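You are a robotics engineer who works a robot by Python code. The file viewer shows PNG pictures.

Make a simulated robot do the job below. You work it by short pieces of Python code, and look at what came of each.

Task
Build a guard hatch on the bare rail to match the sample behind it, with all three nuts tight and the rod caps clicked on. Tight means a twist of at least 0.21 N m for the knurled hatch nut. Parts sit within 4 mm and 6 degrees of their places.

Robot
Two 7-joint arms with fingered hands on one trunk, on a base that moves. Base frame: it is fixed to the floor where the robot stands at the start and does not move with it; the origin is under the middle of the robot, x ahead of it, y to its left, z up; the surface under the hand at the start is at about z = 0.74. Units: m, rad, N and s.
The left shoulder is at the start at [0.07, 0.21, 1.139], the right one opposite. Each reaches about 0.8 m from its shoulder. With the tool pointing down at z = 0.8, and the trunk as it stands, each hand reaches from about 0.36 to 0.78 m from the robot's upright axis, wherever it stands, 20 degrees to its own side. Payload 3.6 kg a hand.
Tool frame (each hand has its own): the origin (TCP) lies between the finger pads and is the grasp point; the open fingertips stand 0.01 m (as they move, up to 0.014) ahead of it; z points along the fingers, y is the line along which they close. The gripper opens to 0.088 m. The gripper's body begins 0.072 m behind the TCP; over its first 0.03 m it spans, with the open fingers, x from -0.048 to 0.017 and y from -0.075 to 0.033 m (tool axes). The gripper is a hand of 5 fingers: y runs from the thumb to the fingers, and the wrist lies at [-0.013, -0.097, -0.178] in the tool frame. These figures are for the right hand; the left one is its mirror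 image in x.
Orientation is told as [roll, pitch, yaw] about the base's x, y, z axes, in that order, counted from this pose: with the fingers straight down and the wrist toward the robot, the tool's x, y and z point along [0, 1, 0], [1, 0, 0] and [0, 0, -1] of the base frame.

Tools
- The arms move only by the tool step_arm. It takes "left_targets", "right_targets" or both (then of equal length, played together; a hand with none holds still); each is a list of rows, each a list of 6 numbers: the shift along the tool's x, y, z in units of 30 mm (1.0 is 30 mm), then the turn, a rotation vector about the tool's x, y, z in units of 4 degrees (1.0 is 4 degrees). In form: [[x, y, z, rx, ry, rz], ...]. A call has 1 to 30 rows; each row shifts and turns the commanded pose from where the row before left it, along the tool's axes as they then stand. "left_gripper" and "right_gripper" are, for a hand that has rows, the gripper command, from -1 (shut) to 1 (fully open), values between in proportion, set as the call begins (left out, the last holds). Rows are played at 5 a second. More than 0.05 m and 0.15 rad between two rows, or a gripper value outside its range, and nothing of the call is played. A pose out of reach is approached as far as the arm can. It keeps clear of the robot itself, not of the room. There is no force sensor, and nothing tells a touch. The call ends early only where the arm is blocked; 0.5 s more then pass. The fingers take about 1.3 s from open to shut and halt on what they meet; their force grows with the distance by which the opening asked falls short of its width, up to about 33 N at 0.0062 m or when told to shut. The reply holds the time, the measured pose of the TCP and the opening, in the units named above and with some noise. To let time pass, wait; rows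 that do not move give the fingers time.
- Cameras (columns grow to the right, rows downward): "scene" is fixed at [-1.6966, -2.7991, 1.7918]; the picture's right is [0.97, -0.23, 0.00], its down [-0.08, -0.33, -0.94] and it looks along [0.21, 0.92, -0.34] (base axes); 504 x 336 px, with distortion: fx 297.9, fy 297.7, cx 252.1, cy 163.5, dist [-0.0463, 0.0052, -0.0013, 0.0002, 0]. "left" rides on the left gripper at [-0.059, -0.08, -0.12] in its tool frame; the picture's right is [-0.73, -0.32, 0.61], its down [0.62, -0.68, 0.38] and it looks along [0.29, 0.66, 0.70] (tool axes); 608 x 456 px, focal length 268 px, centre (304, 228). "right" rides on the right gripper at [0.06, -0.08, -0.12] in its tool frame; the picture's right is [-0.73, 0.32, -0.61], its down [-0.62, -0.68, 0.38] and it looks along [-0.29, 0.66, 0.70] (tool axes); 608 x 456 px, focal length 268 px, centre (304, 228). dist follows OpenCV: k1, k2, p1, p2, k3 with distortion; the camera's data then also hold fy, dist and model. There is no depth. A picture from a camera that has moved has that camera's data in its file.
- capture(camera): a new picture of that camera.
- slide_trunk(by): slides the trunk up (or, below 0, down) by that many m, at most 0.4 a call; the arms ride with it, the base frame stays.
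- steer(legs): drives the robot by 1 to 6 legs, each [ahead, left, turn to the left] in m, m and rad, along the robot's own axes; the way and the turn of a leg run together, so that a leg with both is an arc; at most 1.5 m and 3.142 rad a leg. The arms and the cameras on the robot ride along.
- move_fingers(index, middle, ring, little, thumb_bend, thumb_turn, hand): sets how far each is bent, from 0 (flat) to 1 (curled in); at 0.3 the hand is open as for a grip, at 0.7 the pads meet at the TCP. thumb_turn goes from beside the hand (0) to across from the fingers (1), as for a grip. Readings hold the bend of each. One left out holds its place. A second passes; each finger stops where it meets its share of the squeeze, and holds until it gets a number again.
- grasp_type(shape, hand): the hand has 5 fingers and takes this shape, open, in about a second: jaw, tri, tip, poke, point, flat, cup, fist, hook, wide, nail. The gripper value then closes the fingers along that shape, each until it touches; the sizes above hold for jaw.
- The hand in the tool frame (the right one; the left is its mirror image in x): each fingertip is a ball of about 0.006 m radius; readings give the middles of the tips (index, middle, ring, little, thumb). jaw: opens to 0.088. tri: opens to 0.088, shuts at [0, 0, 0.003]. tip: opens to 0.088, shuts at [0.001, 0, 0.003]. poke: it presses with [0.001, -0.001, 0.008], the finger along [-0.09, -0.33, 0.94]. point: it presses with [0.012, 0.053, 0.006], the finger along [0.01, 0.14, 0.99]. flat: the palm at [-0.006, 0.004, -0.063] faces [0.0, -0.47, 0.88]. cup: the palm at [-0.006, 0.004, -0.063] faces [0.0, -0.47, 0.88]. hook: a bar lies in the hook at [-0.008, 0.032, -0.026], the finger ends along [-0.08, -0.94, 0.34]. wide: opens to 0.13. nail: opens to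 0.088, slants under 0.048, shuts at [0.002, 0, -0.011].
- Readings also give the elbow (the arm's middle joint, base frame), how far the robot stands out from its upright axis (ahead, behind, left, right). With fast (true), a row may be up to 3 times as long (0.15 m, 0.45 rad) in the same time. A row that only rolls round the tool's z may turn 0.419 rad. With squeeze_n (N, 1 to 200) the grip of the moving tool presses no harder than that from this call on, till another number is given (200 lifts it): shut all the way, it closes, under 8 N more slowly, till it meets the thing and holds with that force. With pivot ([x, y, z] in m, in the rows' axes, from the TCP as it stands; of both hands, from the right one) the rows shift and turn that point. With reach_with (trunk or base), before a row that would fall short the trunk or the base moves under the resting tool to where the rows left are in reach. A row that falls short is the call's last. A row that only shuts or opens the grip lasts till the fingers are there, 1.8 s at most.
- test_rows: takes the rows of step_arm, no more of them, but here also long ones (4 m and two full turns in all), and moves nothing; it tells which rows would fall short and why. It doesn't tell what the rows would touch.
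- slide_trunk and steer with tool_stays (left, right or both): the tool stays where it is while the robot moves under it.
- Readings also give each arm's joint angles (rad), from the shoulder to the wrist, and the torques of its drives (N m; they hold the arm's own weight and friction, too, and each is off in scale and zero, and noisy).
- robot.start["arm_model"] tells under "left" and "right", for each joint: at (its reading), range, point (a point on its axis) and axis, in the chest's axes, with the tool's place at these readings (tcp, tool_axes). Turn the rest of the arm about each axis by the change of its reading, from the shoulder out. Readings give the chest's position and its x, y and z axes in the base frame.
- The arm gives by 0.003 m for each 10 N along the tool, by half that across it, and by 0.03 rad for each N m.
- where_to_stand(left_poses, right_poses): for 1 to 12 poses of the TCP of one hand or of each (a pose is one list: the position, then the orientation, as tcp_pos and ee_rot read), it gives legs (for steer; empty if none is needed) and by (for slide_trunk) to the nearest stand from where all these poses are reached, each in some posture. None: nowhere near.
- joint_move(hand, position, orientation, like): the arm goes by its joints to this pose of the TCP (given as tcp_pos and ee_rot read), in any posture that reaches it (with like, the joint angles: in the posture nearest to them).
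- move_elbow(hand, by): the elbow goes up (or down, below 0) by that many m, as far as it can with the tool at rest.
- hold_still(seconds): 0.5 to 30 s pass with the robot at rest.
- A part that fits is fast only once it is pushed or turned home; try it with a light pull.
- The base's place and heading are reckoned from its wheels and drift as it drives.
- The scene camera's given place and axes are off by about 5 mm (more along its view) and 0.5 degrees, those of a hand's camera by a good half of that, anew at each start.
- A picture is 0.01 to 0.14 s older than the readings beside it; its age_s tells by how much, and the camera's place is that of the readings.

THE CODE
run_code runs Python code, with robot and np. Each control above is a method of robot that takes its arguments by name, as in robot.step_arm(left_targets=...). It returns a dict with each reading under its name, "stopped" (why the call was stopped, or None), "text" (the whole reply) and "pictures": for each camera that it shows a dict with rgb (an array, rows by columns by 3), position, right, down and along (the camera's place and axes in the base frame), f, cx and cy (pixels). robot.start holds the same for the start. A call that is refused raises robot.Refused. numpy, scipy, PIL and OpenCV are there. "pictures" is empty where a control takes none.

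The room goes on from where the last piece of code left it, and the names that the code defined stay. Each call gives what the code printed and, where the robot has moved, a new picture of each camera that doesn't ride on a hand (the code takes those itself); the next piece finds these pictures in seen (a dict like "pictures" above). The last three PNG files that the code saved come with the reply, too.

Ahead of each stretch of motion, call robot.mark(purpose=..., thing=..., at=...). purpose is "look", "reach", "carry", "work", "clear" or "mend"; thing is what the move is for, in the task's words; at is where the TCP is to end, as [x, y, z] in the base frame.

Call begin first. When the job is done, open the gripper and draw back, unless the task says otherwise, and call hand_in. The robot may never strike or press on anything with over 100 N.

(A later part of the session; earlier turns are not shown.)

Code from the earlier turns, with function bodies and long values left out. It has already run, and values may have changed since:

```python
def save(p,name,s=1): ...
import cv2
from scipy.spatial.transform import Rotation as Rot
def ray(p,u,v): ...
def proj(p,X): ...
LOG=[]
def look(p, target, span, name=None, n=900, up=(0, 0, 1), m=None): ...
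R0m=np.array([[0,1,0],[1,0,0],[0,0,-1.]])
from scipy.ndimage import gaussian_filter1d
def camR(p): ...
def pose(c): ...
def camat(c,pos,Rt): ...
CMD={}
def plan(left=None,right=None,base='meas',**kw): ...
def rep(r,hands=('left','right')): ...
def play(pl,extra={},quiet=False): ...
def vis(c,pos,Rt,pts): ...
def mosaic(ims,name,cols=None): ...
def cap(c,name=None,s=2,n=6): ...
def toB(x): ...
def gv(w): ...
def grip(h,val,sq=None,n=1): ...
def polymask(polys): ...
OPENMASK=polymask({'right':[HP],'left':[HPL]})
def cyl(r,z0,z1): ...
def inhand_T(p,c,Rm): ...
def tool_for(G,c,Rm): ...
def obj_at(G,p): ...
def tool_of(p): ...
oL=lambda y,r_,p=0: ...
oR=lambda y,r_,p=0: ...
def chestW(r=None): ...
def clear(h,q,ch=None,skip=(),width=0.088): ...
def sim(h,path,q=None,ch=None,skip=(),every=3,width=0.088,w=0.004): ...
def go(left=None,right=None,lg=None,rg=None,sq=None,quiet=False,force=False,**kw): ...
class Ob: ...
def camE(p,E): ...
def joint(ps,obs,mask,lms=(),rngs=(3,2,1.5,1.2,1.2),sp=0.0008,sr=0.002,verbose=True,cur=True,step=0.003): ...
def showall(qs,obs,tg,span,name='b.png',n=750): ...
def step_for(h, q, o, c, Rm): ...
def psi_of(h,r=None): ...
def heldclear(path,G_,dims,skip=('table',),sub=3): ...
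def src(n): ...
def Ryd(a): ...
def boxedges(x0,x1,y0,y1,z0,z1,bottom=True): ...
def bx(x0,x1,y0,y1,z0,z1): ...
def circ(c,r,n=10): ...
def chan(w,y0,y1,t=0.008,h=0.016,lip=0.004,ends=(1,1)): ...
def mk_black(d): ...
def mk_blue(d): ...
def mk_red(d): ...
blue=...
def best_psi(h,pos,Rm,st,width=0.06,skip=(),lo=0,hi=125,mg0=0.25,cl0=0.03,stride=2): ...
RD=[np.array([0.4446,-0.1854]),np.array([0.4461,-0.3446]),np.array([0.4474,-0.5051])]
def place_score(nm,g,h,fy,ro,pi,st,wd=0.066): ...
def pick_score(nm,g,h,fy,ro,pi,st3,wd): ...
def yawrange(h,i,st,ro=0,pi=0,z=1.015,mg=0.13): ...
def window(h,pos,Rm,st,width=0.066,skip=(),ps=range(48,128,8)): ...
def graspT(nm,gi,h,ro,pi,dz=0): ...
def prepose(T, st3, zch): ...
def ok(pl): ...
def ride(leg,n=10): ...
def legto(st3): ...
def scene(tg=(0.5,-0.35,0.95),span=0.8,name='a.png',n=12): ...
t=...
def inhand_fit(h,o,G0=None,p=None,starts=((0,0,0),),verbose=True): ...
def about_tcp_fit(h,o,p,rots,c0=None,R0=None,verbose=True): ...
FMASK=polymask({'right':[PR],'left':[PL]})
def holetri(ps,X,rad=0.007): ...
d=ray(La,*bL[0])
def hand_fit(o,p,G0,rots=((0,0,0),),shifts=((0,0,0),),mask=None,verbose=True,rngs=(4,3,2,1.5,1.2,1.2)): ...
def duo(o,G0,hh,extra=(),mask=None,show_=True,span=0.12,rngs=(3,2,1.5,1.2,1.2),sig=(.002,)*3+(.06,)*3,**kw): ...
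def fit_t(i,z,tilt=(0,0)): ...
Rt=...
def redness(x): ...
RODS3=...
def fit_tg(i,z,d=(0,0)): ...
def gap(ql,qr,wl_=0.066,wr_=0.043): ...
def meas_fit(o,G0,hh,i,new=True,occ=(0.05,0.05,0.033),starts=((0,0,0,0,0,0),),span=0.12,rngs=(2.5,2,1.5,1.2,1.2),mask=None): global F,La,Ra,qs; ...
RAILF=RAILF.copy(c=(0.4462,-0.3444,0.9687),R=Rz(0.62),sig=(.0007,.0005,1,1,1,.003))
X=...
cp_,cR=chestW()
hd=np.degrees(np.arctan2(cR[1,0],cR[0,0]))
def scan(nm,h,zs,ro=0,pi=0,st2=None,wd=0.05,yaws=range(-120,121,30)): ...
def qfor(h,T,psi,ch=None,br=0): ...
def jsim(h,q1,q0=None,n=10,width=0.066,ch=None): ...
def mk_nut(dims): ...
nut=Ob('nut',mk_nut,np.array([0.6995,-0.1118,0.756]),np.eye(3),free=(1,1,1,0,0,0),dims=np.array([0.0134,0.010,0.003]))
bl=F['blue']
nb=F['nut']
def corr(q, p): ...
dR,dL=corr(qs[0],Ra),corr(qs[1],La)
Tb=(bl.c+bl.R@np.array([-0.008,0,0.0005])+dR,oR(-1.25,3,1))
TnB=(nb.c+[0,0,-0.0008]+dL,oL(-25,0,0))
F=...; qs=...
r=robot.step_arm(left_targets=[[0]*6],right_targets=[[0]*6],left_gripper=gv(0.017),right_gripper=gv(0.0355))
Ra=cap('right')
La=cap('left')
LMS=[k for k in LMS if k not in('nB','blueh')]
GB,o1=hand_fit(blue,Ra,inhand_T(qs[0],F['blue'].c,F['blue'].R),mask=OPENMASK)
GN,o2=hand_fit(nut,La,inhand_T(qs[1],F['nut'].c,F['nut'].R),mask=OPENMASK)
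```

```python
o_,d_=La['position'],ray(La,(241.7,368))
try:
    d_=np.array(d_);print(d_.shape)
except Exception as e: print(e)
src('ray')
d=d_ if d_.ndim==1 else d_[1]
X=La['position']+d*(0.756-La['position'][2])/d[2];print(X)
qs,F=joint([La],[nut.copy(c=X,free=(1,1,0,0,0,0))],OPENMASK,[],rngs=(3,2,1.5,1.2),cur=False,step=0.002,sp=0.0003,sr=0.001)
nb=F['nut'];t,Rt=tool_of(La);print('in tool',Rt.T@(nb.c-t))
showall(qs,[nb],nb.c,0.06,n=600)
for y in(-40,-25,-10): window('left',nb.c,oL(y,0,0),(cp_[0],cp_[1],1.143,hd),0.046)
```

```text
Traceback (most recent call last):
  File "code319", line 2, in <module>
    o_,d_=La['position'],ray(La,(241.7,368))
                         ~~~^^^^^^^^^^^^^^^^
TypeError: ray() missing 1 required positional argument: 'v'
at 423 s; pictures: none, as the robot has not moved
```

```python
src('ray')
def onz(p,u,v,z):
    d=p['along']+p['right']*(u-p['cx'])/p['f']+p['down']*(v-p['cy'])/p['f'];return p['position']+d*(z-p['position'][2])/d[2]
X=onz(La,241.7,368,0.756);print(X)
qs,F=joint([La],[nut.copy(c=X,free=(1,1,0,0,0,0))],OPENMASK,[],rngs=(3,2,1.5,1.2),cur=False,step=0.002,sp=0.0003,sr=0.001)
nb=F['nut'];t,Rt=tool_of(La);print('in tool',Rt.T@(nb.c-t))
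showall(qs,[nb],nb.c,0.06,n=600)
for y in(-40,-25,-10): window('left',nb.c,oL(y,0,0),(cp_[0],cp_[1],1.143,hd),0.046)
```

```text
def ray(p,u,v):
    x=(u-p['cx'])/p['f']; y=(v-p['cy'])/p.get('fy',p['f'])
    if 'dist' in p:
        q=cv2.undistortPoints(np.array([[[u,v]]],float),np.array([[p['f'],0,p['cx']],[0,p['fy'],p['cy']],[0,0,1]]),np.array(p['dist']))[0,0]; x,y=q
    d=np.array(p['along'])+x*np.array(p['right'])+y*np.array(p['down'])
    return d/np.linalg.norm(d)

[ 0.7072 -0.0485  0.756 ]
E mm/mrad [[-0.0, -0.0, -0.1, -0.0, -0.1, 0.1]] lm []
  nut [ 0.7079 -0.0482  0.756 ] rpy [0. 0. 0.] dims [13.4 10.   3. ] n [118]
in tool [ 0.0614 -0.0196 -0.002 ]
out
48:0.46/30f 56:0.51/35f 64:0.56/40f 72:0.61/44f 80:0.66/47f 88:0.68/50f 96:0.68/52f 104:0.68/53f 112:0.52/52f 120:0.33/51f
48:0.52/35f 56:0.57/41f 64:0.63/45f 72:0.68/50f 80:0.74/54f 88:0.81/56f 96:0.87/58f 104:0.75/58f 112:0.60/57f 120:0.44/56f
at 423 s; pictures: b.png
```

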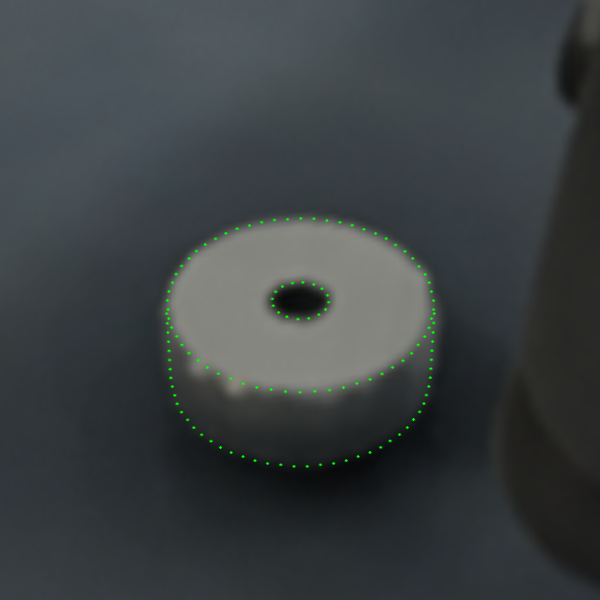

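```python
p0,R0_=CMD['left'];TnB=(nb.c+[0,0.0005,-0.0005],oL(-13,0,0))
robot.mark(purpose='mend',thing='knurled nut',at=toB(TnB[0]))
r=go(left=[(p0+[0,0.008,0.022],R0_),(TnB[0]+[0,-0.006,0.022],TnB[1],0.02),(TnB[0]+[0,0,0.012],TnB[1]),TnB],base='cmd',v=0.01,lg=gv(0.042),smooth=0.005)
La=cap('left')
qs,F=joint([La],[nut.copy(c=nb.c,free=(1,1,0,0,0,0))],OPENMASK,[],rngs=(4,3,2,1.5,1.2),cur=False,step=0.002,sp=0.0003,sr=0.001)
nb=F['nut'];t,Rt=tool_of(La);print('in tool',Rt.T@(nb.c-t),r['left_fingertips'])
showall(qs,[nb],nb.c,0.08,n=600)
```

```text
left [ 0.7072 -0.0486  0.7543]  err mm [-0.7 -0.9 -1.2] deg [ 0.06  0.17 -0.1 ] w 0.0408 q [ 1.18  0.53 -1.55  0.9   1.58 -0.59 -0.26] tq [14.6  2.2  3.5  0.   0.2  0.6 -0. ]
t 425.0 stopped None chest [ 0.1385 -0.4537  1.143 ]
E mm/mrad [[0.0, 0.0, 0.0, -0.0, -0.0, 0.0]] lm []
  nut [ 0.7085 -0.0485  0.756 ] rpy [0. 0. 0.] dims [13.4 10.   3. ] n [88]
in tool [ 0.0004  0.0012 -0.0017] [[-0.008, 0.0273, 0.0025], [0.0068, 0.0269, 0.0027], [0.0212, -0.0063, -0.0472], [0.0305, -0.0071, -0.0524], [0.0, -0.0274, 0.0031]]
at 425 s; pictures: scene, b.png
```

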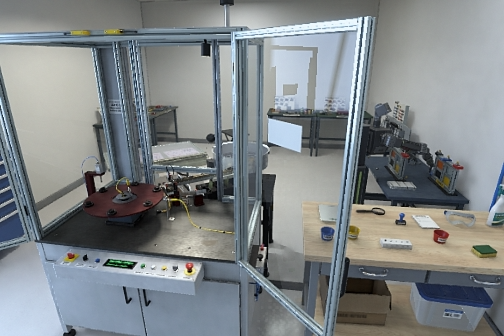

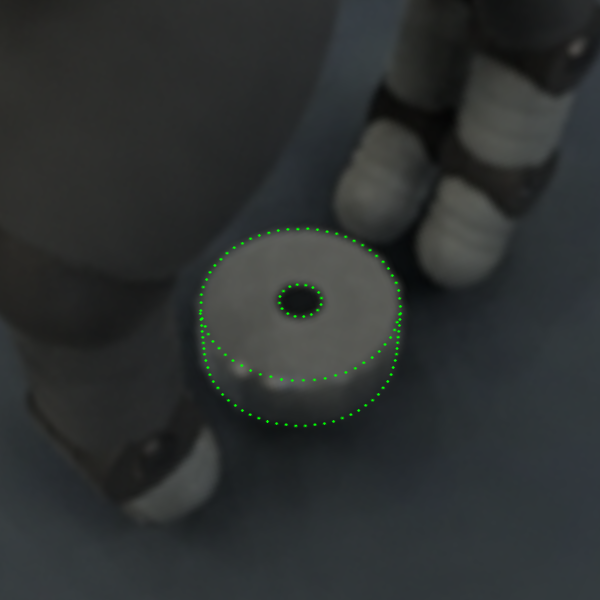

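```python
r=grip('left',-1,sq=5)
for k in range(3):
    La=cap('left',n=3)
    q_,F=joint([La],[nut.copy(c=nb.c,free=(1,1,0,0,0,0))],OPENMASK,[],rngs=(4,3,2,1.5,1.2),cur=False,step=0.002,sp=0.0003,sr=0.001,verbose=False)
    t,Rt=tool_of(La);print('in tool',Rt.T@(F['nut'].c-t))
rr_=robot.capture(camera='left');print(rr_['time_s'],rr_['left_fingertips'],rr_['left_width'],rr_['right_width'],rr_['right_fingertips'])
showall(q_,[F['nut']],nb.c,0.08,n=600)
```

```text
left [ 0.7073 -0.0486  0.7542]  err mm [-0.6 -0.9 -1.3] deg [ 0.07  0.16 -0.11] w 0.0225 q [ 1.18  0.53 -1.55  0.9   1.58 -0.59 -0.26] tq [14.5  2.6  3.4 -0.   0.2  0.6 -0. ]
t 426.4 stopped None chest [ 0.1385 -0.4537  1.143 ]
[[-0.0066, 0.0161, 0.0032], [0.0066, 0.0171, 0.0035], [0.0204, -0.0067, -0.0484], [0.0296, -0.0075, -0.0534], [-0.0001, -0.0177, 0.0015]] [0.6, 0.6, 0.97, 0.98, 0.59, 1.0]
in tool [ 0.0008  0.0003 -0.0018]
in tool [ 0.0008  0.0003 -0.0018]
in tool [ 0.0008  0.0003 -0.0018]
Traceback (most recent call last):
  File "code322", line 7, in <module>
    rr_=robot.capture(camera='left');print(rr_['time_s'],rr_['left_fingertips'],rr_['left_width'],rr_['right_width'],rr_['right_fingertips'])
                                           ~~~^^^^^^^^^^
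KeyError: 'time_s'
at 426 s; pictures: scene
```

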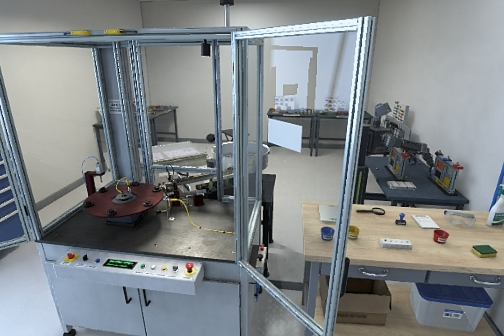

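```python
GN=inhand_T(La,F['nut'].c,np.eye(3))
pl_,Rl_=CMD['left'];pr_,Rr_=CMD['right']
robot.mark(purpose='carry',thing='blue pull and knurled nut',at=toB(np.r_[RD[1],1.04]))
r=go(left=[(pl_+[0,0,0.035],Rl_)],right=[(pr_+[0,0,0.012],Rr_),(pr_+[-0.004,0.013,0.04],Rr_)],base='cmd',v=0.012)
print(r['left_fingertips'],r['right_fingertips'])
Ra=cap('right');La=cap('left')
GB,o1=hand_fit(blue,Ra,GB,mask=OPENMASK)
GN,o2=hand_fit(nut,La,GN,mask=OPENMASK)
showall([Ra],[o1],o1.c+[0,0.015,0],0.11,name='a.png',n=600)
showall([La],[o2],o2.c,0.07,name='b.png',n=600)
c_,R_=chestW();q=np.array(r['right_joint angles']);print(psi_of('right'))
print(min(clear('right',q,(np.r_[c_[:2],z],R_),width=0.04)[0] for z in np.arange(1.40,1.13,-0.01)))
```

```text
left [ 0.7071 -0.0488  0.7891]  err mm [-0.8 -1.1 -1.4] deg [0.03 0.19 0.06] w 0.0211 q [ 1.27  0.59 -1.6   1.01  1.56 -0.62 -0.17] tq [15.2  2.6  4.1  0.   0.2  0.6 -0.1]
right [ 0.8084 -0.3136  0.7969]  err mm [-0.5  0.4 -0.5] deg [-0.02  0.18  0.13] w 0.0365 q [ 1.44  0.18 -1.97  0.97  0.96 -0.93  1.54] tq [17.   0.5  5.2 -0.8 -0.6 -0.1  0.2]
t 428.3 stopped None chest [ 0.1378 -0.4526  1.1422]
[[-0.0074, 0.0154, 0.0033], [0.0066, 0.0171, 0.0035], [0.0209, -0.0051, -0.0511], [0.0313, -0.0059, -0.0562], [0.0001, -0.0181, 0.0022]] [[0.008, 0.0255, 0.0049], [-0.0072, 0.0248, 0.0028], [-0.0213, -0.0034, -0.0553], [-0.0311, -0.0048, -0.0589], [0.0005, -0.0267, 0.0019]]
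blue tcp in part [-0.0082  0.0011  0.0005] world [ 0.8072 -0.3218  0.7966] [ -1.2  -1.2 -91.4] [37]
nut tcp in part [-0.0015 -0.0014  0.0008] world [ 0.7087 -0.0474  0.7885] [ 7.3 -4.  -0.8] [25]
(0, 108, 0.48)
(0.03, 's_barrel', 'palm')
at 428 s; pictures: scene, a.png, b.png
```

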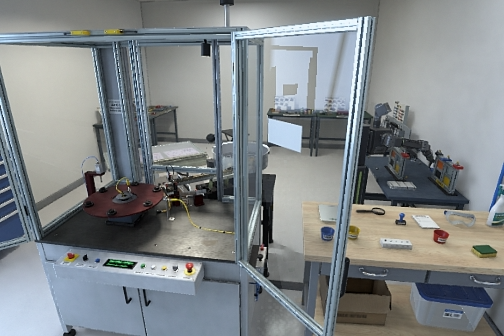

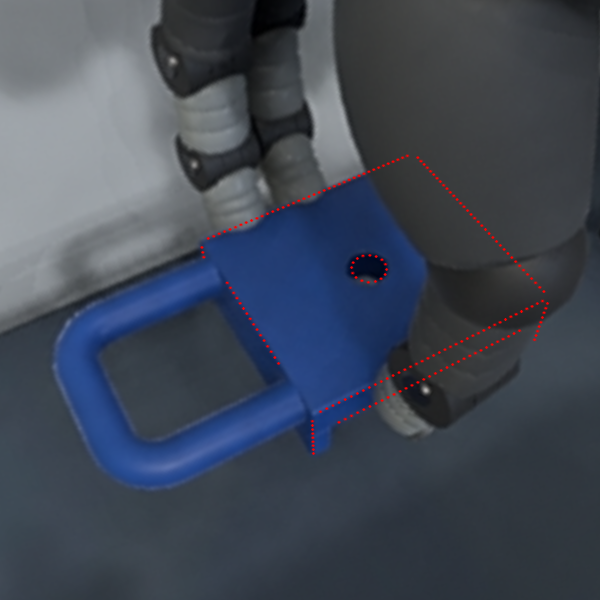

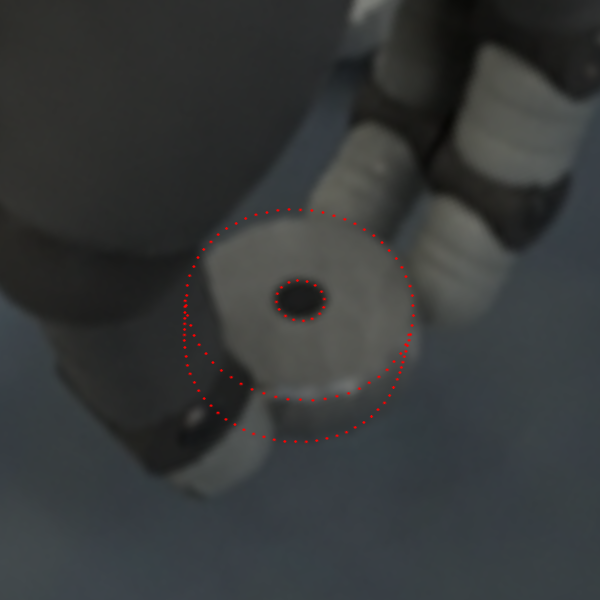

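```python
def crop(p,c,s=45,k=7): 
    im=np.asarray(p['rgb'])[c[1]-s:c[1]+s,c[0]-s:c[0]+s];return cv2.resize(np.clip(im.astype(float)*1.5,0,255).astype(np.uint8),None,fx=k,fy=k,interpolation=cv2.INTER_CUBIC)
Lprev=[p for p in LOG[-8:] if p['cam']=='left'];print([p['id'] for p in Lprev],La['id'])
mosaic([crop(Lprev[-2],(305,278)),crop(La,(305,278))],'b.png')
def holepix(p,uv0,s=7):
    g=np.asarray(p['rgb']).astype(float).mean(2);u0,v0=np.round(uv0).astype(int);W_=g[v0-s:v0+s+1,u0-s:u0+s+1];th=(W_.min()+np.median(W_))/2;w=np.clip((th-W_)/(th-W_.min())*3+0.5,0,1)
    vv,uu=np.mgrid[v0-s:v0+s+1,u0-s:u0+s+1];return np.array([(uu*w).sum(),(vv*w).sum()])/w.sum()
uv=proj(La,o2.c);print(holepix(Lprev[-2],uv),holepix(La,uv))
```

```text
[299, 300, 301, 302, 303, 305] 305
[304.2359 282.6625] [304.5084 283.2143]
at 428 s; pictures: b.png
```

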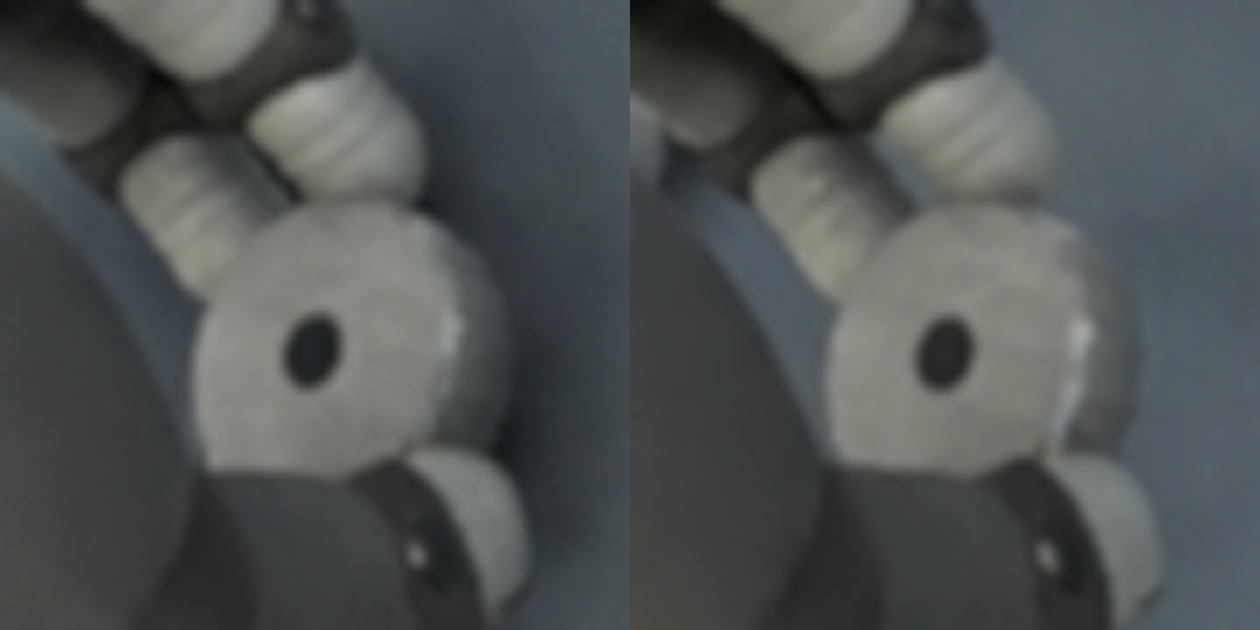

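```python
GN=(np.array([0.0008,0.0002,-0.0016]),inhand_T(La,o2.c,np.eye(3))[1])
r=robot.slide_trunk(by=float(1.403-chestW()[0][2]));CMD.clear();rep(r);print(r['left_fingertips'],r['right_fingertips'])
st=tuple(chestW()[0])+(hd,)
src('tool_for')
Tb2=tool_for(GB,*fit_t(1,1.040));print(Tb2[0],Rot.from_matrix(Tb2[1]@R0m.T).as_euler('xyz',degrees=True))
window('right',Tb2[0],Tb2[1],st,0.058,ps=range(24,128,8));window('right',Tb2[0]-[0,0,0.044],Tb2[1],st,0.058,skip=('rod2','hatch'),ps=range(24,128,8))
pts={'tip2':np.r_[RD[1],1.024],'base2':np.r_[RD[1],0.99],'hole':np.r_[RD[1],1.04],'tip1':np.r_[RD[0],1.024]}
qr_=qfor('right',Tb2,72)[0]
for T in[((0.445,-0.185,1.05),oL(-90,0,0)),((0.445,-0.185,1.05),oL(-60,0,0)),((0.50,-0.22,1.02),oL(-75,0,10)),((0.51,-0.25,1.01),oL(-70,-10,10)),((0.45,-0.21,1.05),oL(-70,0,15))]:
    vis('left',T[0],T[1],pts);p=camat('left',*T);d=pts['tip2']-p['position'];print('  cam',p['position'].round(3),'dist %.3f elev %.0f'%(np.linalg.norm(d),np.degrees(np.arcsin(-d[2]/np.linalg.norm(d)))),gap(qfor('left',T,80)[0],qr_,0.03,0.058));window('left',T[0],T[1],st,0.03)
```

```text
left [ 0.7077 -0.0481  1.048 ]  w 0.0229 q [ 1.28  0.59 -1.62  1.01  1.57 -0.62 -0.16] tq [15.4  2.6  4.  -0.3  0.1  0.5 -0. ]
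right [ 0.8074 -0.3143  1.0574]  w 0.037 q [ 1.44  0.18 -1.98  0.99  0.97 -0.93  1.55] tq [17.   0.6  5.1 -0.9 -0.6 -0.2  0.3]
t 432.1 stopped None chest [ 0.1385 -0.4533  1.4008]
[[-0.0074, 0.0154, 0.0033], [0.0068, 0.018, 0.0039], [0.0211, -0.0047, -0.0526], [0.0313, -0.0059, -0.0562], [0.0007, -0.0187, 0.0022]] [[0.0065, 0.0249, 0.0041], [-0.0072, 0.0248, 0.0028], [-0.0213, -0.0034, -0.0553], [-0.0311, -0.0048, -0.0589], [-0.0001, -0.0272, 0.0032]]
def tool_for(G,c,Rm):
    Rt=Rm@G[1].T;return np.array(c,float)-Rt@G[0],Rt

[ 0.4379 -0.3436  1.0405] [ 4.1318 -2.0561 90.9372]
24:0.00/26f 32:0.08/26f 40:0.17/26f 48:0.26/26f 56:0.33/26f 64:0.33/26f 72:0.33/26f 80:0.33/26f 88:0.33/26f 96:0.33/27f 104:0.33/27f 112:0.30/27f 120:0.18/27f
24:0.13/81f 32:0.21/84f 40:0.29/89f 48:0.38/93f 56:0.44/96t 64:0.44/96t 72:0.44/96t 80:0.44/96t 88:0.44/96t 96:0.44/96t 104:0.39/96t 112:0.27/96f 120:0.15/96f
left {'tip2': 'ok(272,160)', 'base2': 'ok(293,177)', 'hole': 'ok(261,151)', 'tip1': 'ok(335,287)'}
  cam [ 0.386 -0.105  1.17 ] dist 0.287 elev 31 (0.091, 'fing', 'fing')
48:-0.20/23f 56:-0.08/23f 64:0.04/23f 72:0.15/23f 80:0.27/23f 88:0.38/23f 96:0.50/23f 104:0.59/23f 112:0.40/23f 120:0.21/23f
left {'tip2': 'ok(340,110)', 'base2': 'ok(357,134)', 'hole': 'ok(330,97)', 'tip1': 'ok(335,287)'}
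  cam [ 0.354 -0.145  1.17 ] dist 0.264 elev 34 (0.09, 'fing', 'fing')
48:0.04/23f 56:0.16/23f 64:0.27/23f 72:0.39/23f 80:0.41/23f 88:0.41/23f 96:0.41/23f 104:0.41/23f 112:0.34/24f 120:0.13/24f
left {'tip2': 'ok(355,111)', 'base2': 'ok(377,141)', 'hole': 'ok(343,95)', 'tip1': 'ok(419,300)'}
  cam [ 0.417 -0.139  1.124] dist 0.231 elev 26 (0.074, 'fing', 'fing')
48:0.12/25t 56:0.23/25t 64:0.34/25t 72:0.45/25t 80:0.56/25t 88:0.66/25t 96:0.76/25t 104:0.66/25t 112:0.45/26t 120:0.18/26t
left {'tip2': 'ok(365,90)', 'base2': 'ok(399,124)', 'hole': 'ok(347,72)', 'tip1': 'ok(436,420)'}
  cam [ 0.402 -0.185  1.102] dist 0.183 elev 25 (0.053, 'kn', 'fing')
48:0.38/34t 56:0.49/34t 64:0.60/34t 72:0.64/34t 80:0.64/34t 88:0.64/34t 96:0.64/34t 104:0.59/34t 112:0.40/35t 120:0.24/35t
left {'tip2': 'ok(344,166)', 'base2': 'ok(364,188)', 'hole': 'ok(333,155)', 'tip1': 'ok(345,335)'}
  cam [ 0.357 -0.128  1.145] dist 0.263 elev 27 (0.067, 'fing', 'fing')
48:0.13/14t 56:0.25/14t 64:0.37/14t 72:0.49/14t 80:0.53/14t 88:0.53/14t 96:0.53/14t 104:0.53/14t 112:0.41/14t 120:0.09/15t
at 432 s; pictures: scene
```

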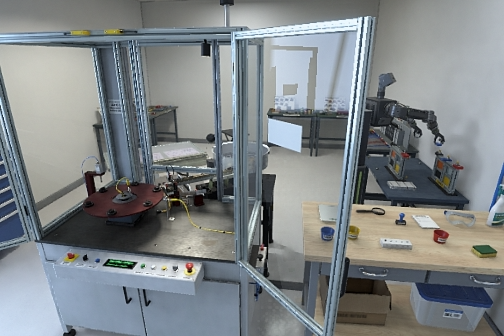

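```python
L0=La;La=cap('left');print(holepix(L0,uv),holepix(La,uv))
mosaic([crop(L0,(305,278)),crop(La,(305,278))],'b.png')
```

```text
[304.5084 283.2143] [303.4617 283.2924]
at 432 s; pictures: b.png
```

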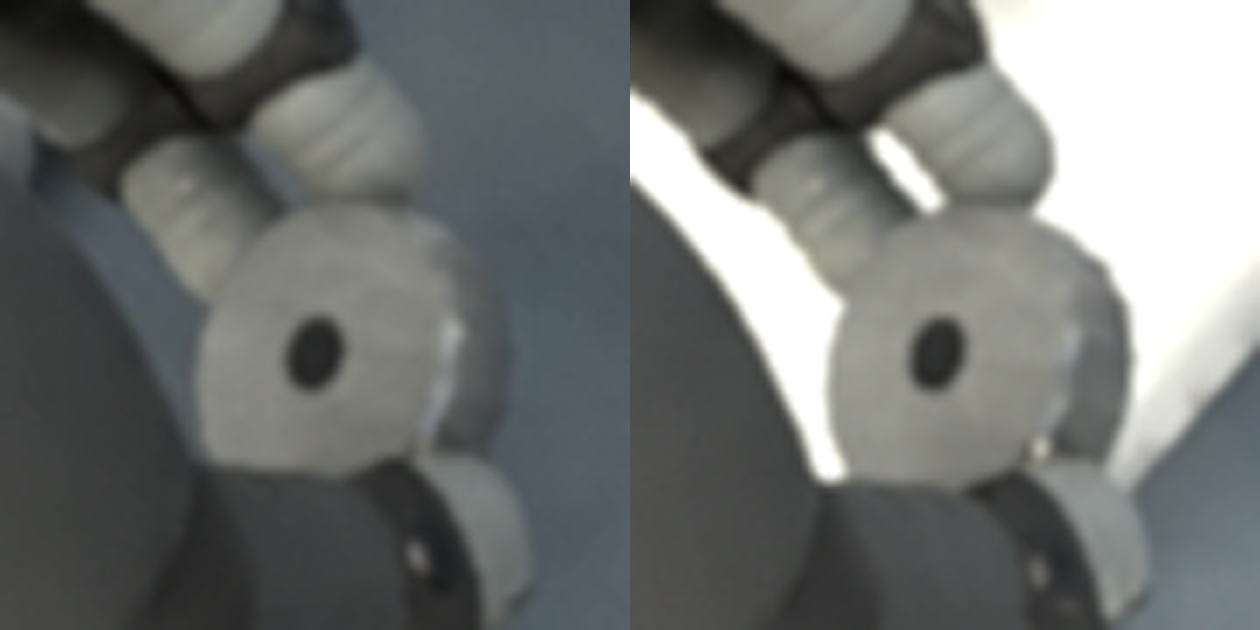

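```python
GN=(np.array([0.0014,0.0002,-0.0016]),GN[1])
def nut_T(h,i,yaw,ztop,G_,d=(0,0),rod=None):
    Rt=(oL if h=='left' else oR)(yaw,0,0);c=np.r_[RD[i] if rod is None else rod[:2],ztop]+[d[0],d[1],0];return c-Rt@G_[0],Rt
TL=nut_T('left',0,-10,1.046,GN);window('left',TL[0],TL[1],st,0.03)
pts={'tip1':np.r_[RD[0],1.024],'base1':np.r_[RD[0],0.996],'nut':np.r_[RD[0],1.046]}
ql_=qfor('left',TL,80)[0]
for T in[Tb2,((0.50,-0.33,1.055),oR(75,3,1)),((0.53,-0.31,1.05),oR(70,3,5)),((0.54,-0.30,1.04),oR(70,0,12)),((0.48,-0.32,1.055),oR(75,3,10))]:
    vis('right',T[0],T[1],pts);p=camat('right',*T);d=pts['tip1']-p['position'];print('  cam',p['position'].round(3),'dist %.3f elev %.0f az %.0f'%(np.linalg.norm(d),np.degrees(np.arcsin(-d[2]/np.linalg.norm(d))),np.degrees(np.arctan2(d[1],d[0]))),gap(ql_,qfor('right',T,80)[0],0.03,0.058));window('right',T[0],T[1],st,0.045)
```

```text
48:0.17/19f 56:0.17/19f 64:0.17/19f 72:0.17/19f 80:0.17/19f 88:0.17/19f 96:0.17/19f 104:0.17/19f 112:0.17/19f 120:0.07/19f
right {'tip1': 'ok(344,167)', 'base1': 'ok(327,182)', 'nut': 'ok(359,153)'}
  cam [ 0.388 -0.428  1.162] dist 0.285 elev 29 az 77 (0.099, 'fing', 'fing')
48:0.26/21f 56:0.33/21f 64:0.33/21f 72:0.33/21f 80:0.33/21f 88:0.33/21f 96:0.33/21f 104:0.33/21f 112:0.30/21f 120:0.18/21f
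right {'tip1': 'ok(245,118)', 'base1': 'ok(232,139)', 'nut': 'ok(256,99)'}
  cam [ 0.428 -0.395  1.177] dist 0.260 elev 36 az 85 (0.093, 'fing', 'fing')
48:0.21/47t 56:0.29/47t 64:0.37/47t 72:0.40/47t 80:0.40/47t 88:0.40/47t 96:0.40/47t 104:0.40/47t 112:0.35/47t 120:0.23/47t
right {'tip1': 'ok(185,110)', 'base1': 'ok(175,136)', 'nut': 'ok(195,86)'}
  cam [ 0.449 -0.376  1.166] dist 0.238 elev 37 az 91 (0.094, 'fing', 'fing')
48:0.32/68t 56:0.39/68t 64:0.46/68t 72:0.50/68t 80:0.50/68t 88:0.50/68t 96:0.50/68t 104:0.50/68t 112:0.36/68t 120:0.24/68t
right {'tip1': 'ok(166,102)', 'base1': 'ok(152,131)', 'nut': 'ok(179,75)'}
  cam [ 0.449 -0.376  1.142] dist 0.224 elev 32 az 91 (0.094, 'fing', 'fing')
48:0.49/72t 56:0.52/72t 64:0.52/72t 72:0.52/72t 80:0.52/72t 88:0.52/72t 96:0.52/72t 104:0.48/72t 112:0.34/72t 120:0.22/72t
right {'tip1': 'ok(250,154)', 'base1': 'ok(236,174)', 'nut': 'ok(263,137)'}
  cam [ 0.403 -0.402  1.163] dist 0.261 elev 32 az 79 (0.078, 'fing', 'fing')
48:0.34/28t 56:0.34/28t 64:0.34/28t 72:0.34/28t 80:0.34/28t 88:0.34/28t 96:0.34/29t 104:0.34/29t 112:0.30/29t 120:0.18/29t
at 432 s; pictures: none, as the robot has not moved
```

```python
TL=nut_T('left',0,-18,1.046,GN)
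pl_,Rl_=pose('left');pr_,Rr_=pose('right')
Tb2=tool_for(GB,*fit_t(1,1.046))
wl=[(np.array([0.52,-0.15,1.06]),oL(-16,0,0)),(TL[0]+[0.01,0.004,0.008],TL[1],0.02),TL]
wr=[(np.array([0.66,-0.33,1.08]),oR(35,3,0)),(np.array([0.50,-0.345,1.065]),oR(78,4,1)),(Tb2[0]+[0.01,0,0.008],Tb2[1],0.02),Tb2]
pl=plan(wl,wr,v=0.035,w=0.13,smooth=0.012);print(len(pl['left']))
sim('left',pl['left'],width=0.03,every=0);sim('right',pl['right'],width=0.045,every=0)
heldclear(pl['right'],(GB[0]+GB[1]@np.array([-0.017,0,-0.008]),GB[1]),(0.086,0.046,0.016))
robot.mark(purpose='carry',thing='knurled nut and blue pull',at=toB(TL[0]))
if ok(pl):
    r=play(pl);print(r['left_fingertips'],r['right_fingertips'],psi_of('left'),psi_of('right'))
    Ra=cap('right');La=cap('left');print(holepix(La,uv))
    mosaic([look(Ra,np.r_[RD[0],1.025],0.08,n=700,up=(1e-3,0,1))['rgb'],look(La,np.r_[RD[0],1.025],0.08,n=700,up=(1e-3,0,1))['rgb']],'b.png')
```

```text
17
worst [((0.019, 'fing', 16), 'rod1'), ((0.035, 'thumb', 13), 'f_pin'), ((0.04, 'fing', 16), 'f_black'), ((0.05, 'fing', 16), 'hatch')]
worst [((0.025, 'thumb', 16), 'rod2'), ((0.037, 'fing', 0), 'wall'), ((0.051, 'thumb', 16), 'hatch'), ((0.075, 'fing', 2), 's_barrel')]
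held [((0.0068, 16.0), 'rod2'), ((0.0415, 16.0), 'hatch'), ((0.047, 1.6666666666666667), 's_barrel'), ((0.0496, 0.0), 'wall')]
left [ 0.4439 -0.1865  1.0459]  err mm [-0.1  0.2  1.5] deg [-0.03 -0.17  0.19] w 0.0197 q [ 1.03  1.14 -1.7   2.32  0.44 -0.82  0.92] tq [ 6.6  4.1  3.8  1.3 -0.   0.5 -0.1]
right [ 0.4385 -0.3414  1.0472]  err mm [0.6 2.2 0.7] deg [ 0.15  0.02 -0.51] w 0.037 q [ 1.55  0.51 -2.25  2.19  0.47 -0.49  1.06] tq [11.3  0.6  5.4  1.6 -0.2  0.1  0.2]
t 436.4 stopped None chest [ 0.1367 -0.4541  1.4017]
[[-0.0074, 0.0154, 0.0033], [0.0074, 0.0168, 0.0045], [0.0208, -0.0043, -0.0526], [0.0317, -0.006, -0.0567], [0.0004, -0.0178, 0.0027]] [[0.0072, 0.024, 0.0045], [-0.007, 0.0242, 0.004], [-0.0213, -0.0034, -0.0553], [-0.0311, -0.0048, -0.0589], [-0.0001, -0.0272, 0.0032]] (0, 96, 0.2) (0, 112, 0.31)
[304.5718 284.1013]
at 436 s; pictures: scene, b.png
```

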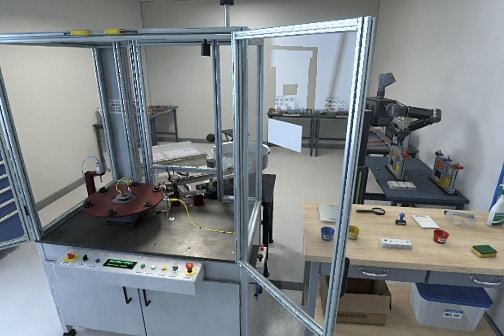

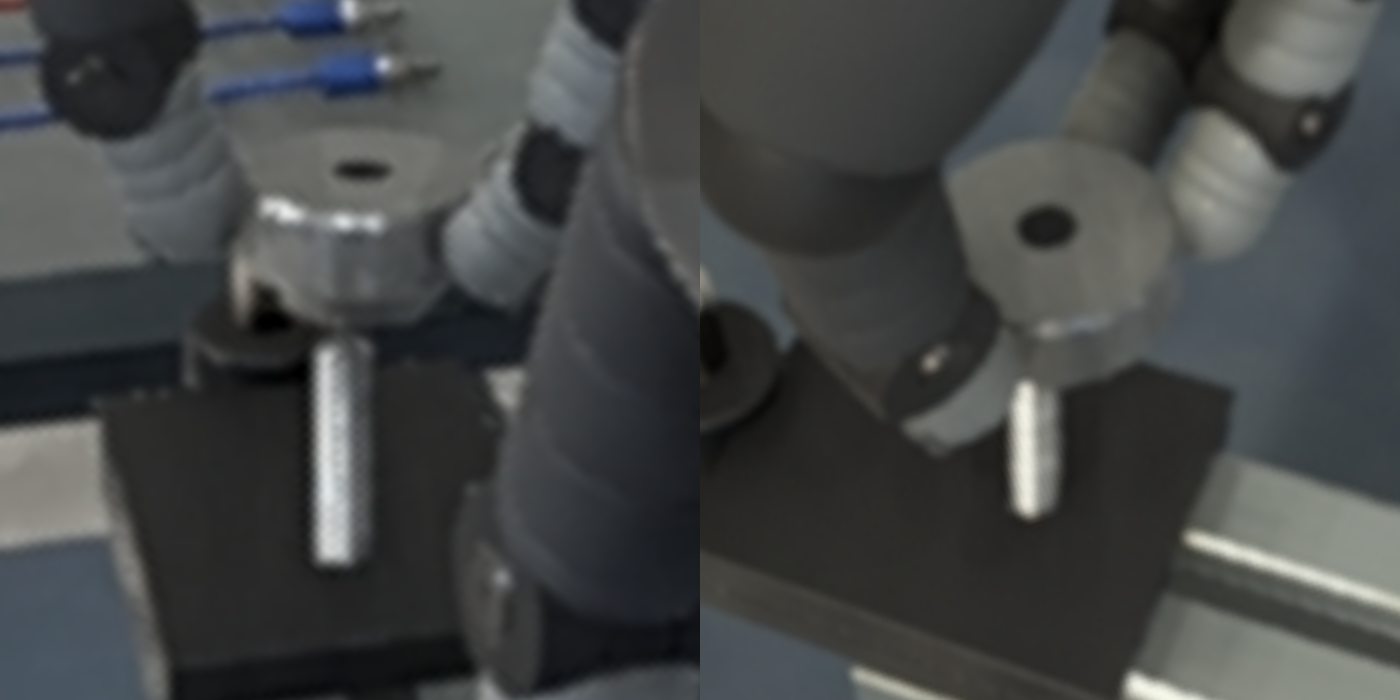

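```python
Ra=cap('right',n=10);La=cap('left',n=10)
print(RODS3[0],RODS3[0].free,RODS3[0].sig,RODS3[0].model()(np.array([0.1,0,1.1])))
c0,R0_=obj_at(GN,La)
nt=nut.copy(c=c0,R=np.eye(3),free=(1,1,1,1,1,0),sig=(.002,)*3+(.08,)*3,occ=None)
rod=Ob('rod',lambda d:cyl(0.0029,0.998,1.020),np.r_[RD[0],0],np.eye(3),free=(1,1,0,0,0,0),dims=np.array([0.]))
def nomask(p,uv,X): return np.zeros(len(uv),bool)
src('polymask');print(OPENMASK,FMASK)
qs,F=joint([Ra,La],[rod,nt,RAILF.copy(free=(0,)*6)],nomask,LMS,rngs=(3,2,1.5,1.2,1.2),cur=False,step=0.0015)
showall(qs,[F['rod'],F['nut']],np.r_[RD[0],1.028],0.06,n=750)
```

```text
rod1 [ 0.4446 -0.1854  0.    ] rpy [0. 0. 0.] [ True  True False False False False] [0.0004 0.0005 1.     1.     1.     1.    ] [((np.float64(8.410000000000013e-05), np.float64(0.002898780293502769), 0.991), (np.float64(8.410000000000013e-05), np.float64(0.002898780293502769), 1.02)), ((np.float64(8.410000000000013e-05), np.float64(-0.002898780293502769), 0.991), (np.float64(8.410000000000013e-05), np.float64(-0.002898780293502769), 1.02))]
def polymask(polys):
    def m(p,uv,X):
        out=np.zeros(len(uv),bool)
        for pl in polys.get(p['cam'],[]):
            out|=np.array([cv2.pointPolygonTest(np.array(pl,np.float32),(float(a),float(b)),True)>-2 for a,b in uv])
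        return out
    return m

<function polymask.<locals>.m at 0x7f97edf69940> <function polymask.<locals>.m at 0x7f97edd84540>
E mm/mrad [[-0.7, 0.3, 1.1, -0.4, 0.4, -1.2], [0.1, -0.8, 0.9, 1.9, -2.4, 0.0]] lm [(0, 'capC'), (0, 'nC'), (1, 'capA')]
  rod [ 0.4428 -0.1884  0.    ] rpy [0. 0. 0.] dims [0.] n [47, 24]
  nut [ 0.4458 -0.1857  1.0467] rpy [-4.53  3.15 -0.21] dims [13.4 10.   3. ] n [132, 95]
at 436 s; pictures: b.png
```

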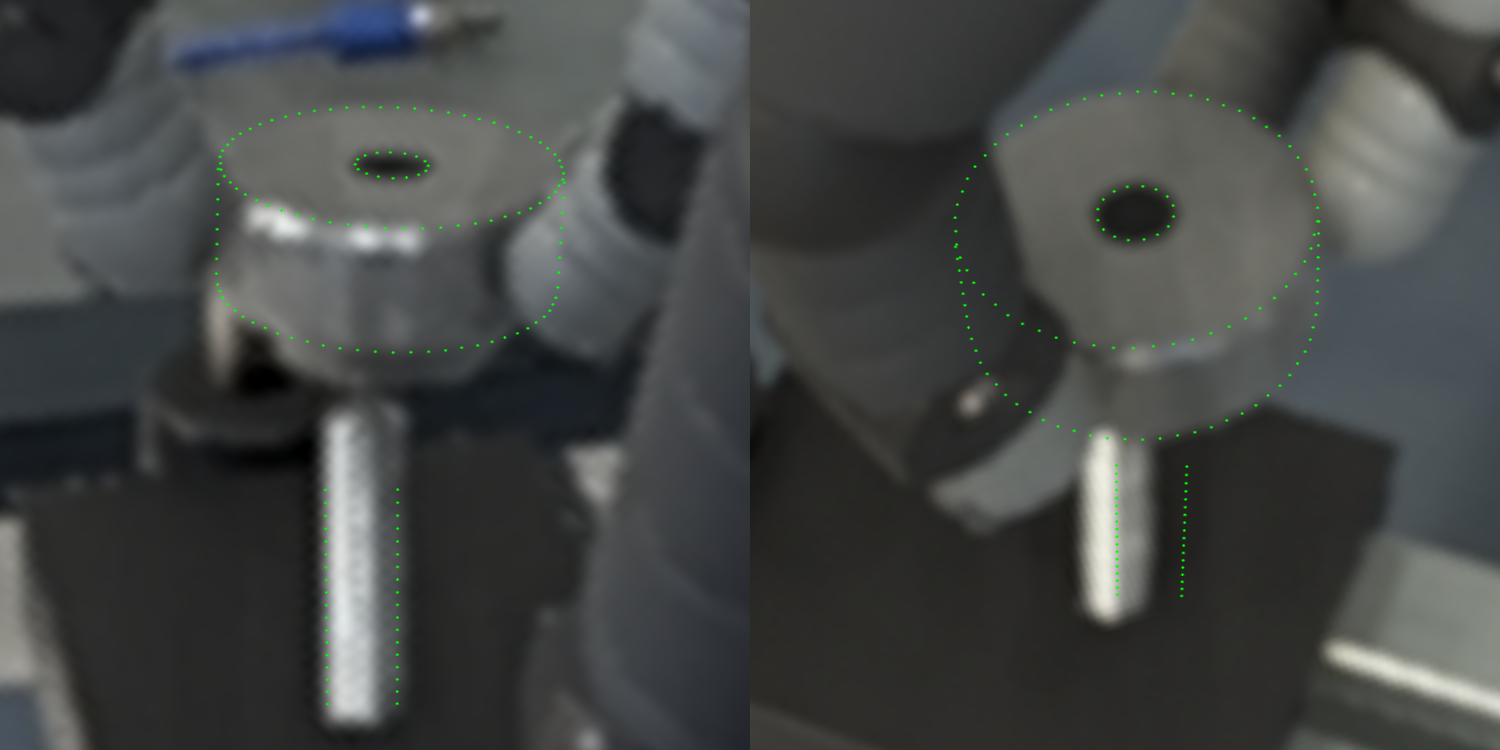

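```python
def mk_nut2(dims):
    r_,hh,rh,rc,hc=dims;m0=mk_nut((r_,hh,rh))
    def m(o):
        e=m0(o);d=np.hypot(o[0],o[1]);a=np.arctan2(o[1],o[0]);el=(o[2]+hh)/d
        t=np.linspace(a-1.2,a+1.2,9);P=np.stack([rc*np.cos(t),rc*np.sin(t),-hc+0*t],1)
        if el*(r_-rc)<(hc-hh)-0.0015: e+=[(tuple(x),tuple(y)) for x,y in zip(P[:-1],P[1:])]
        return e
    return m
nut=Ob('nut',mk_nut2,np.zeros(3),np.eye(3),free=(1,1,1,1,1,0),sig=(.002,)*3+(.08,)*3,dims=np.array([0.0134,0.010,0.003,0.0093,0.0155]))
THP={'left':[(250,298),(312,297),(322,295),(338,304),(342,335),(250,335)]};THP['right']=[(608-a,b) for a,b in THP['left']]
def nutmask(h,t,Rt):
    pm=polymask({h:[THP[h]]})
    def m(p,uv,X):
        out=pm(p,uv,X)
        if p['cam']!=h and X is not None:
            Y=(X-t)@Rt;out|=(np.abs(Y[:,1])>0.0095)&(Y[:,2]>-0.001)&(np.linalg.norm(Y,axis=1)<0.025)
        return out
    return m
def rodlat(p,c,z0,z1,half=0.008,show=None):
    d=np.r_[c[:2]-p['position'][:2],0];d/=np.linalg.norm(d);rt=np.array([d[1],-d[0],0]);a=np.arange(-half,half,0.0001);zz=np.linspace(z0,z1,25)
    X=np.r_[c[:2],0]+a[None,:,None]*rt+zz[:,None,None]*np.array([0,0,1]);uv=proj(p,X).astype(np.float32)
    im=cv2.remap(np.asarray(p['rgb']).astype(np.float32),uv[...,0],uv[...,1],cv2.INTER_CUBIC).mean(0);im=np.sqrt(np.maximum(im,0));g=np.linalg.norm(np.gradient(gaussian_filter1d(im,1.5,axis=0),axis=0),axis=1)
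    best=max((np.sqrt(g[i]*g[i+w]),i,w) for w in range(54,70) for i in range(len(a)-w) if abs(a[i]+w*0.00005)<0.004)
    return rt[:2],a[best[1]]+best[2]*0.00005,best[2]*0.1
def rodpos(qs,c,zr):
    M=[rodlat(p,np.array(c),*z) for p,z in zip(qs,zr)];A=np.array([m[0] for m in M]);b=np.array([m[1] for m in M])
    d=np.linalg.solve(A.T@A+np.eye(2)*0.01,A.T@b);print('rod lat',[(round(m[1]*1e3,1),round(m[2],1)) for m in M],'->',(np.array(c[:2])+d).round(4));return np.array(c[:2])+d
t,Rt=tool_of(La)
q2,F2=joint(qs,[nut.copy(c=F['nut'].c,R=F['nut'].R,dsig=np.array([2e-4,5e-4,1e-4,1e-3,1e-3]))],nutmask('left',t,Rt),[],rngs=(2,1.5,1.2,1.2),cur=False,step=0.0012,sp=0.0003,sr=0.001)
rp=rodpos(q2,RD[0],[(1.003,1.018),(1.001,1.012)]);nt=F2['nut'];print('bottom off',((nt.c-nt.R[:,2]*nt.dims[4])[:2]-rp)*1e3)
showall(q2,[rod.copy(c=np.r_[rp,0]),nt],np.r_[RD[0],1.028],0.06,n=750)
```

```text
E mm/mrad [[-0.0, -0.0, -0.0, 0.0, -0.1, -0.0], [-0.0, -0.0, 0.0, 0.0, -0.0, 0.0]] lm []
  nut [ 0.4458 -0.1857  1.0467] rpy [-4.73  2.86 -0.22] dims [13.4 10.   3.   9.3 14.9] n [136, 105]
rod lat [(np.float64(-1.0), 6.8), (np.float64(-0.8), 6.3)] -> [ 0.4437 -0.185 ]
bottom off [ 1.3589 -1.9598]
at 436 s; pictures: b.png
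```

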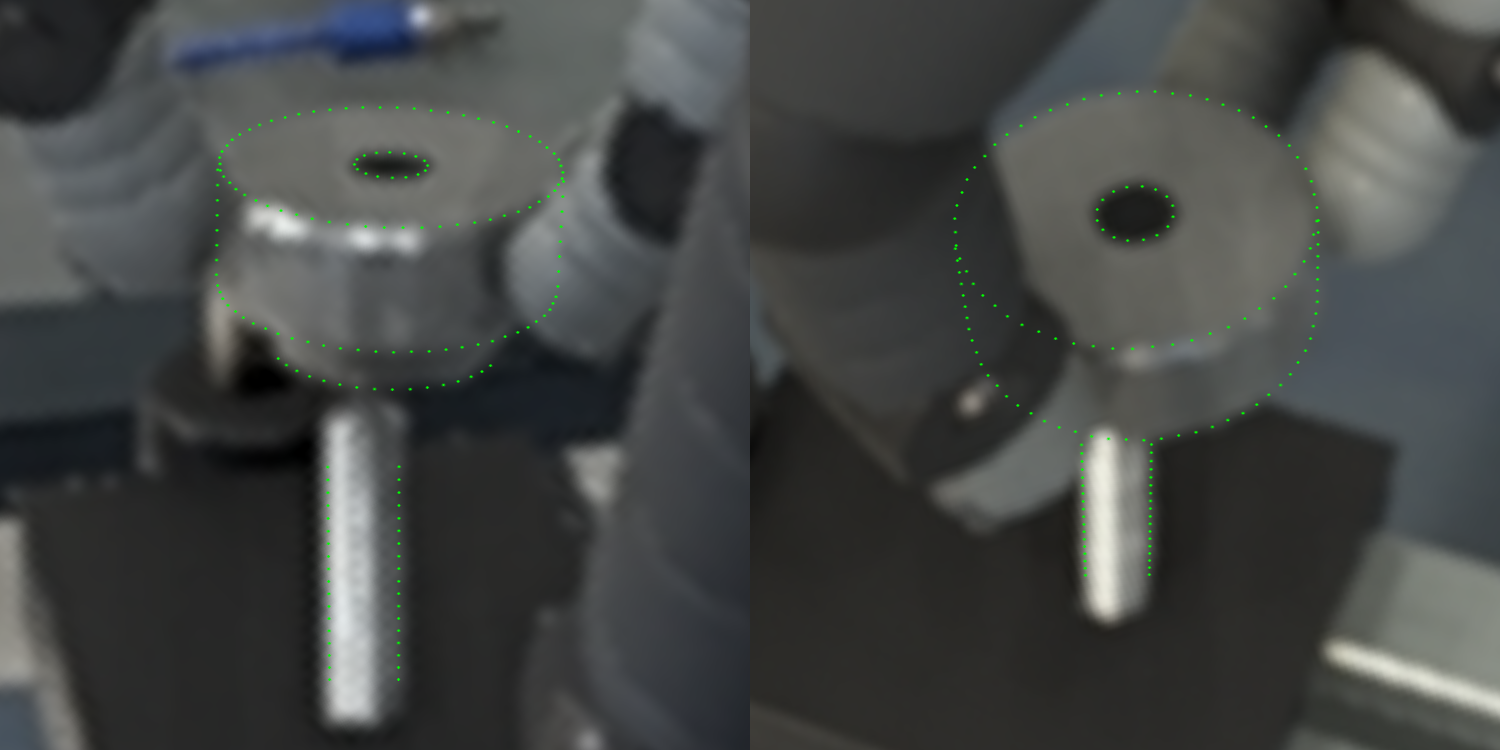

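```python
nut.dims=np.array([0.0134,0.010,0.003,0.0093,0.015])
def level_step(h,q,o,rp,ztop,gain=1.0):
    ax=np.cross(o.R[:,2],[0,0,1]);Q=Rot.from_rotvec(ax*gain).as_matrix();return step_for(h,q,o,np.r_[rp,ztop],Q@o.R)
def meas_nut(h,G_,i,zr=None,obj=None,show=True,rp0=None,span=0.06,hb=0.015):
    global Ra,La,qs,nt,rp
    obj=obj or nut;Ra=cap('right',n=8);La=cap('left',n=8);j=0 if h=='right' else 1;P=[Ra,La];t,Rt=tool_of(P[j]);c0,R0_=obj_at(G_,P[j]);mk=nutmask(h,t,Rt)
    # first shift the observer so that it agrees with the holding hand about the part
    P=[camE(p,E0[k]) for k,p in enumerate(P)]
    c0,R0_=obj_at(G_,P[j])
    qs,F_=joint(P,[obj.copy(c=c0,R=R0_,sig=(.001,)*3+(.06,)*3)],mk,[],rngs=(3,2,1.5,1.2,1.2),cur=False,step=0.0012,sp=0.0006,sr=0.002,verbose=False)
    nt=F_[obj.name];zb=nt.c[2]-hb;G2=inhand_T(qs[j],nt.c,nt.R);print(nt,'in tool',G2[0].round(4))
    if zr is not False:
        zz=[None,None];zz[j]=(1.0,min(1.014,nt.c[2]-0.031));zz[1-j]=(1.002,min(1.018,zb-0.006))
        rp=rodpos(qs,RD[i] if rp0 is None else rp0,zr or zz);print('bottom off',(((nt.c-nt.R[:,2]*hb)[:2]-rp)*1e3).round(1),'z %.4f'%zb)
    if show: showall(qs,[rod.copy(c=np.r_[rp,0]),nt],np.r_[RD[i],nt.c[2]-0.016],span,n=750)
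    return G2
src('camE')
def Eof(q,p):
    C=camR(p);return np.r_[C.T@(q['position']-p['position']),Rot.from_matrix(C.T@camR(q)).as_rotvec()]
E0=[Eof(q2[0],Ra),Eof(q2[1],La)];print(np.round(np.array(E0)*1e3,1), np.abs(camE(La,E0[1])['position']-q2[1]['position']).max())
GN=inhand_T(q2[1],nt.c,nt.R)
tg=level_step('left',q2[1],nt,rp,1.0413);print(tg[0]-CMD['left'][0])
r=go(left=[tg],base='cmd',v=0.003,w=0.04)
GN=meas_nut('left',GN,0)
```

```text
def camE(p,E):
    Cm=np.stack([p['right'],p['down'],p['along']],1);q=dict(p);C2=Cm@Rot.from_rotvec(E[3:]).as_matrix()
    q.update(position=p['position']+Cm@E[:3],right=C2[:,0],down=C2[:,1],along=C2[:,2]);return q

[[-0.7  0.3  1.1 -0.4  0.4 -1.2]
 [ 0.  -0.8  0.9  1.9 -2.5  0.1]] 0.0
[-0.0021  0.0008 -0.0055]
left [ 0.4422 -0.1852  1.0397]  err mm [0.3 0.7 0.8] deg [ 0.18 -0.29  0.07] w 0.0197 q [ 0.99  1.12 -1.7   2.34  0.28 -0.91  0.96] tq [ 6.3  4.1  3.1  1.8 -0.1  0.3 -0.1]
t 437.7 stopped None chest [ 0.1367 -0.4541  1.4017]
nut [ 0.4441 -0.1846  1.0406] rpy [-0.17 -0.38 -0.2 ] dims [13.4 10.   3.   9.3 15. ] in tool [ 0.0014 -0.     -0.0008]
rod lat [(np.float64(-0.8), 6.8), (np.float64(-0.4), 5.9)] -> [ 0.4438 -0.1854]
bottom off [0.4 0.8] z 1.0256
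at 438 s; pictures: scene, b.png
```

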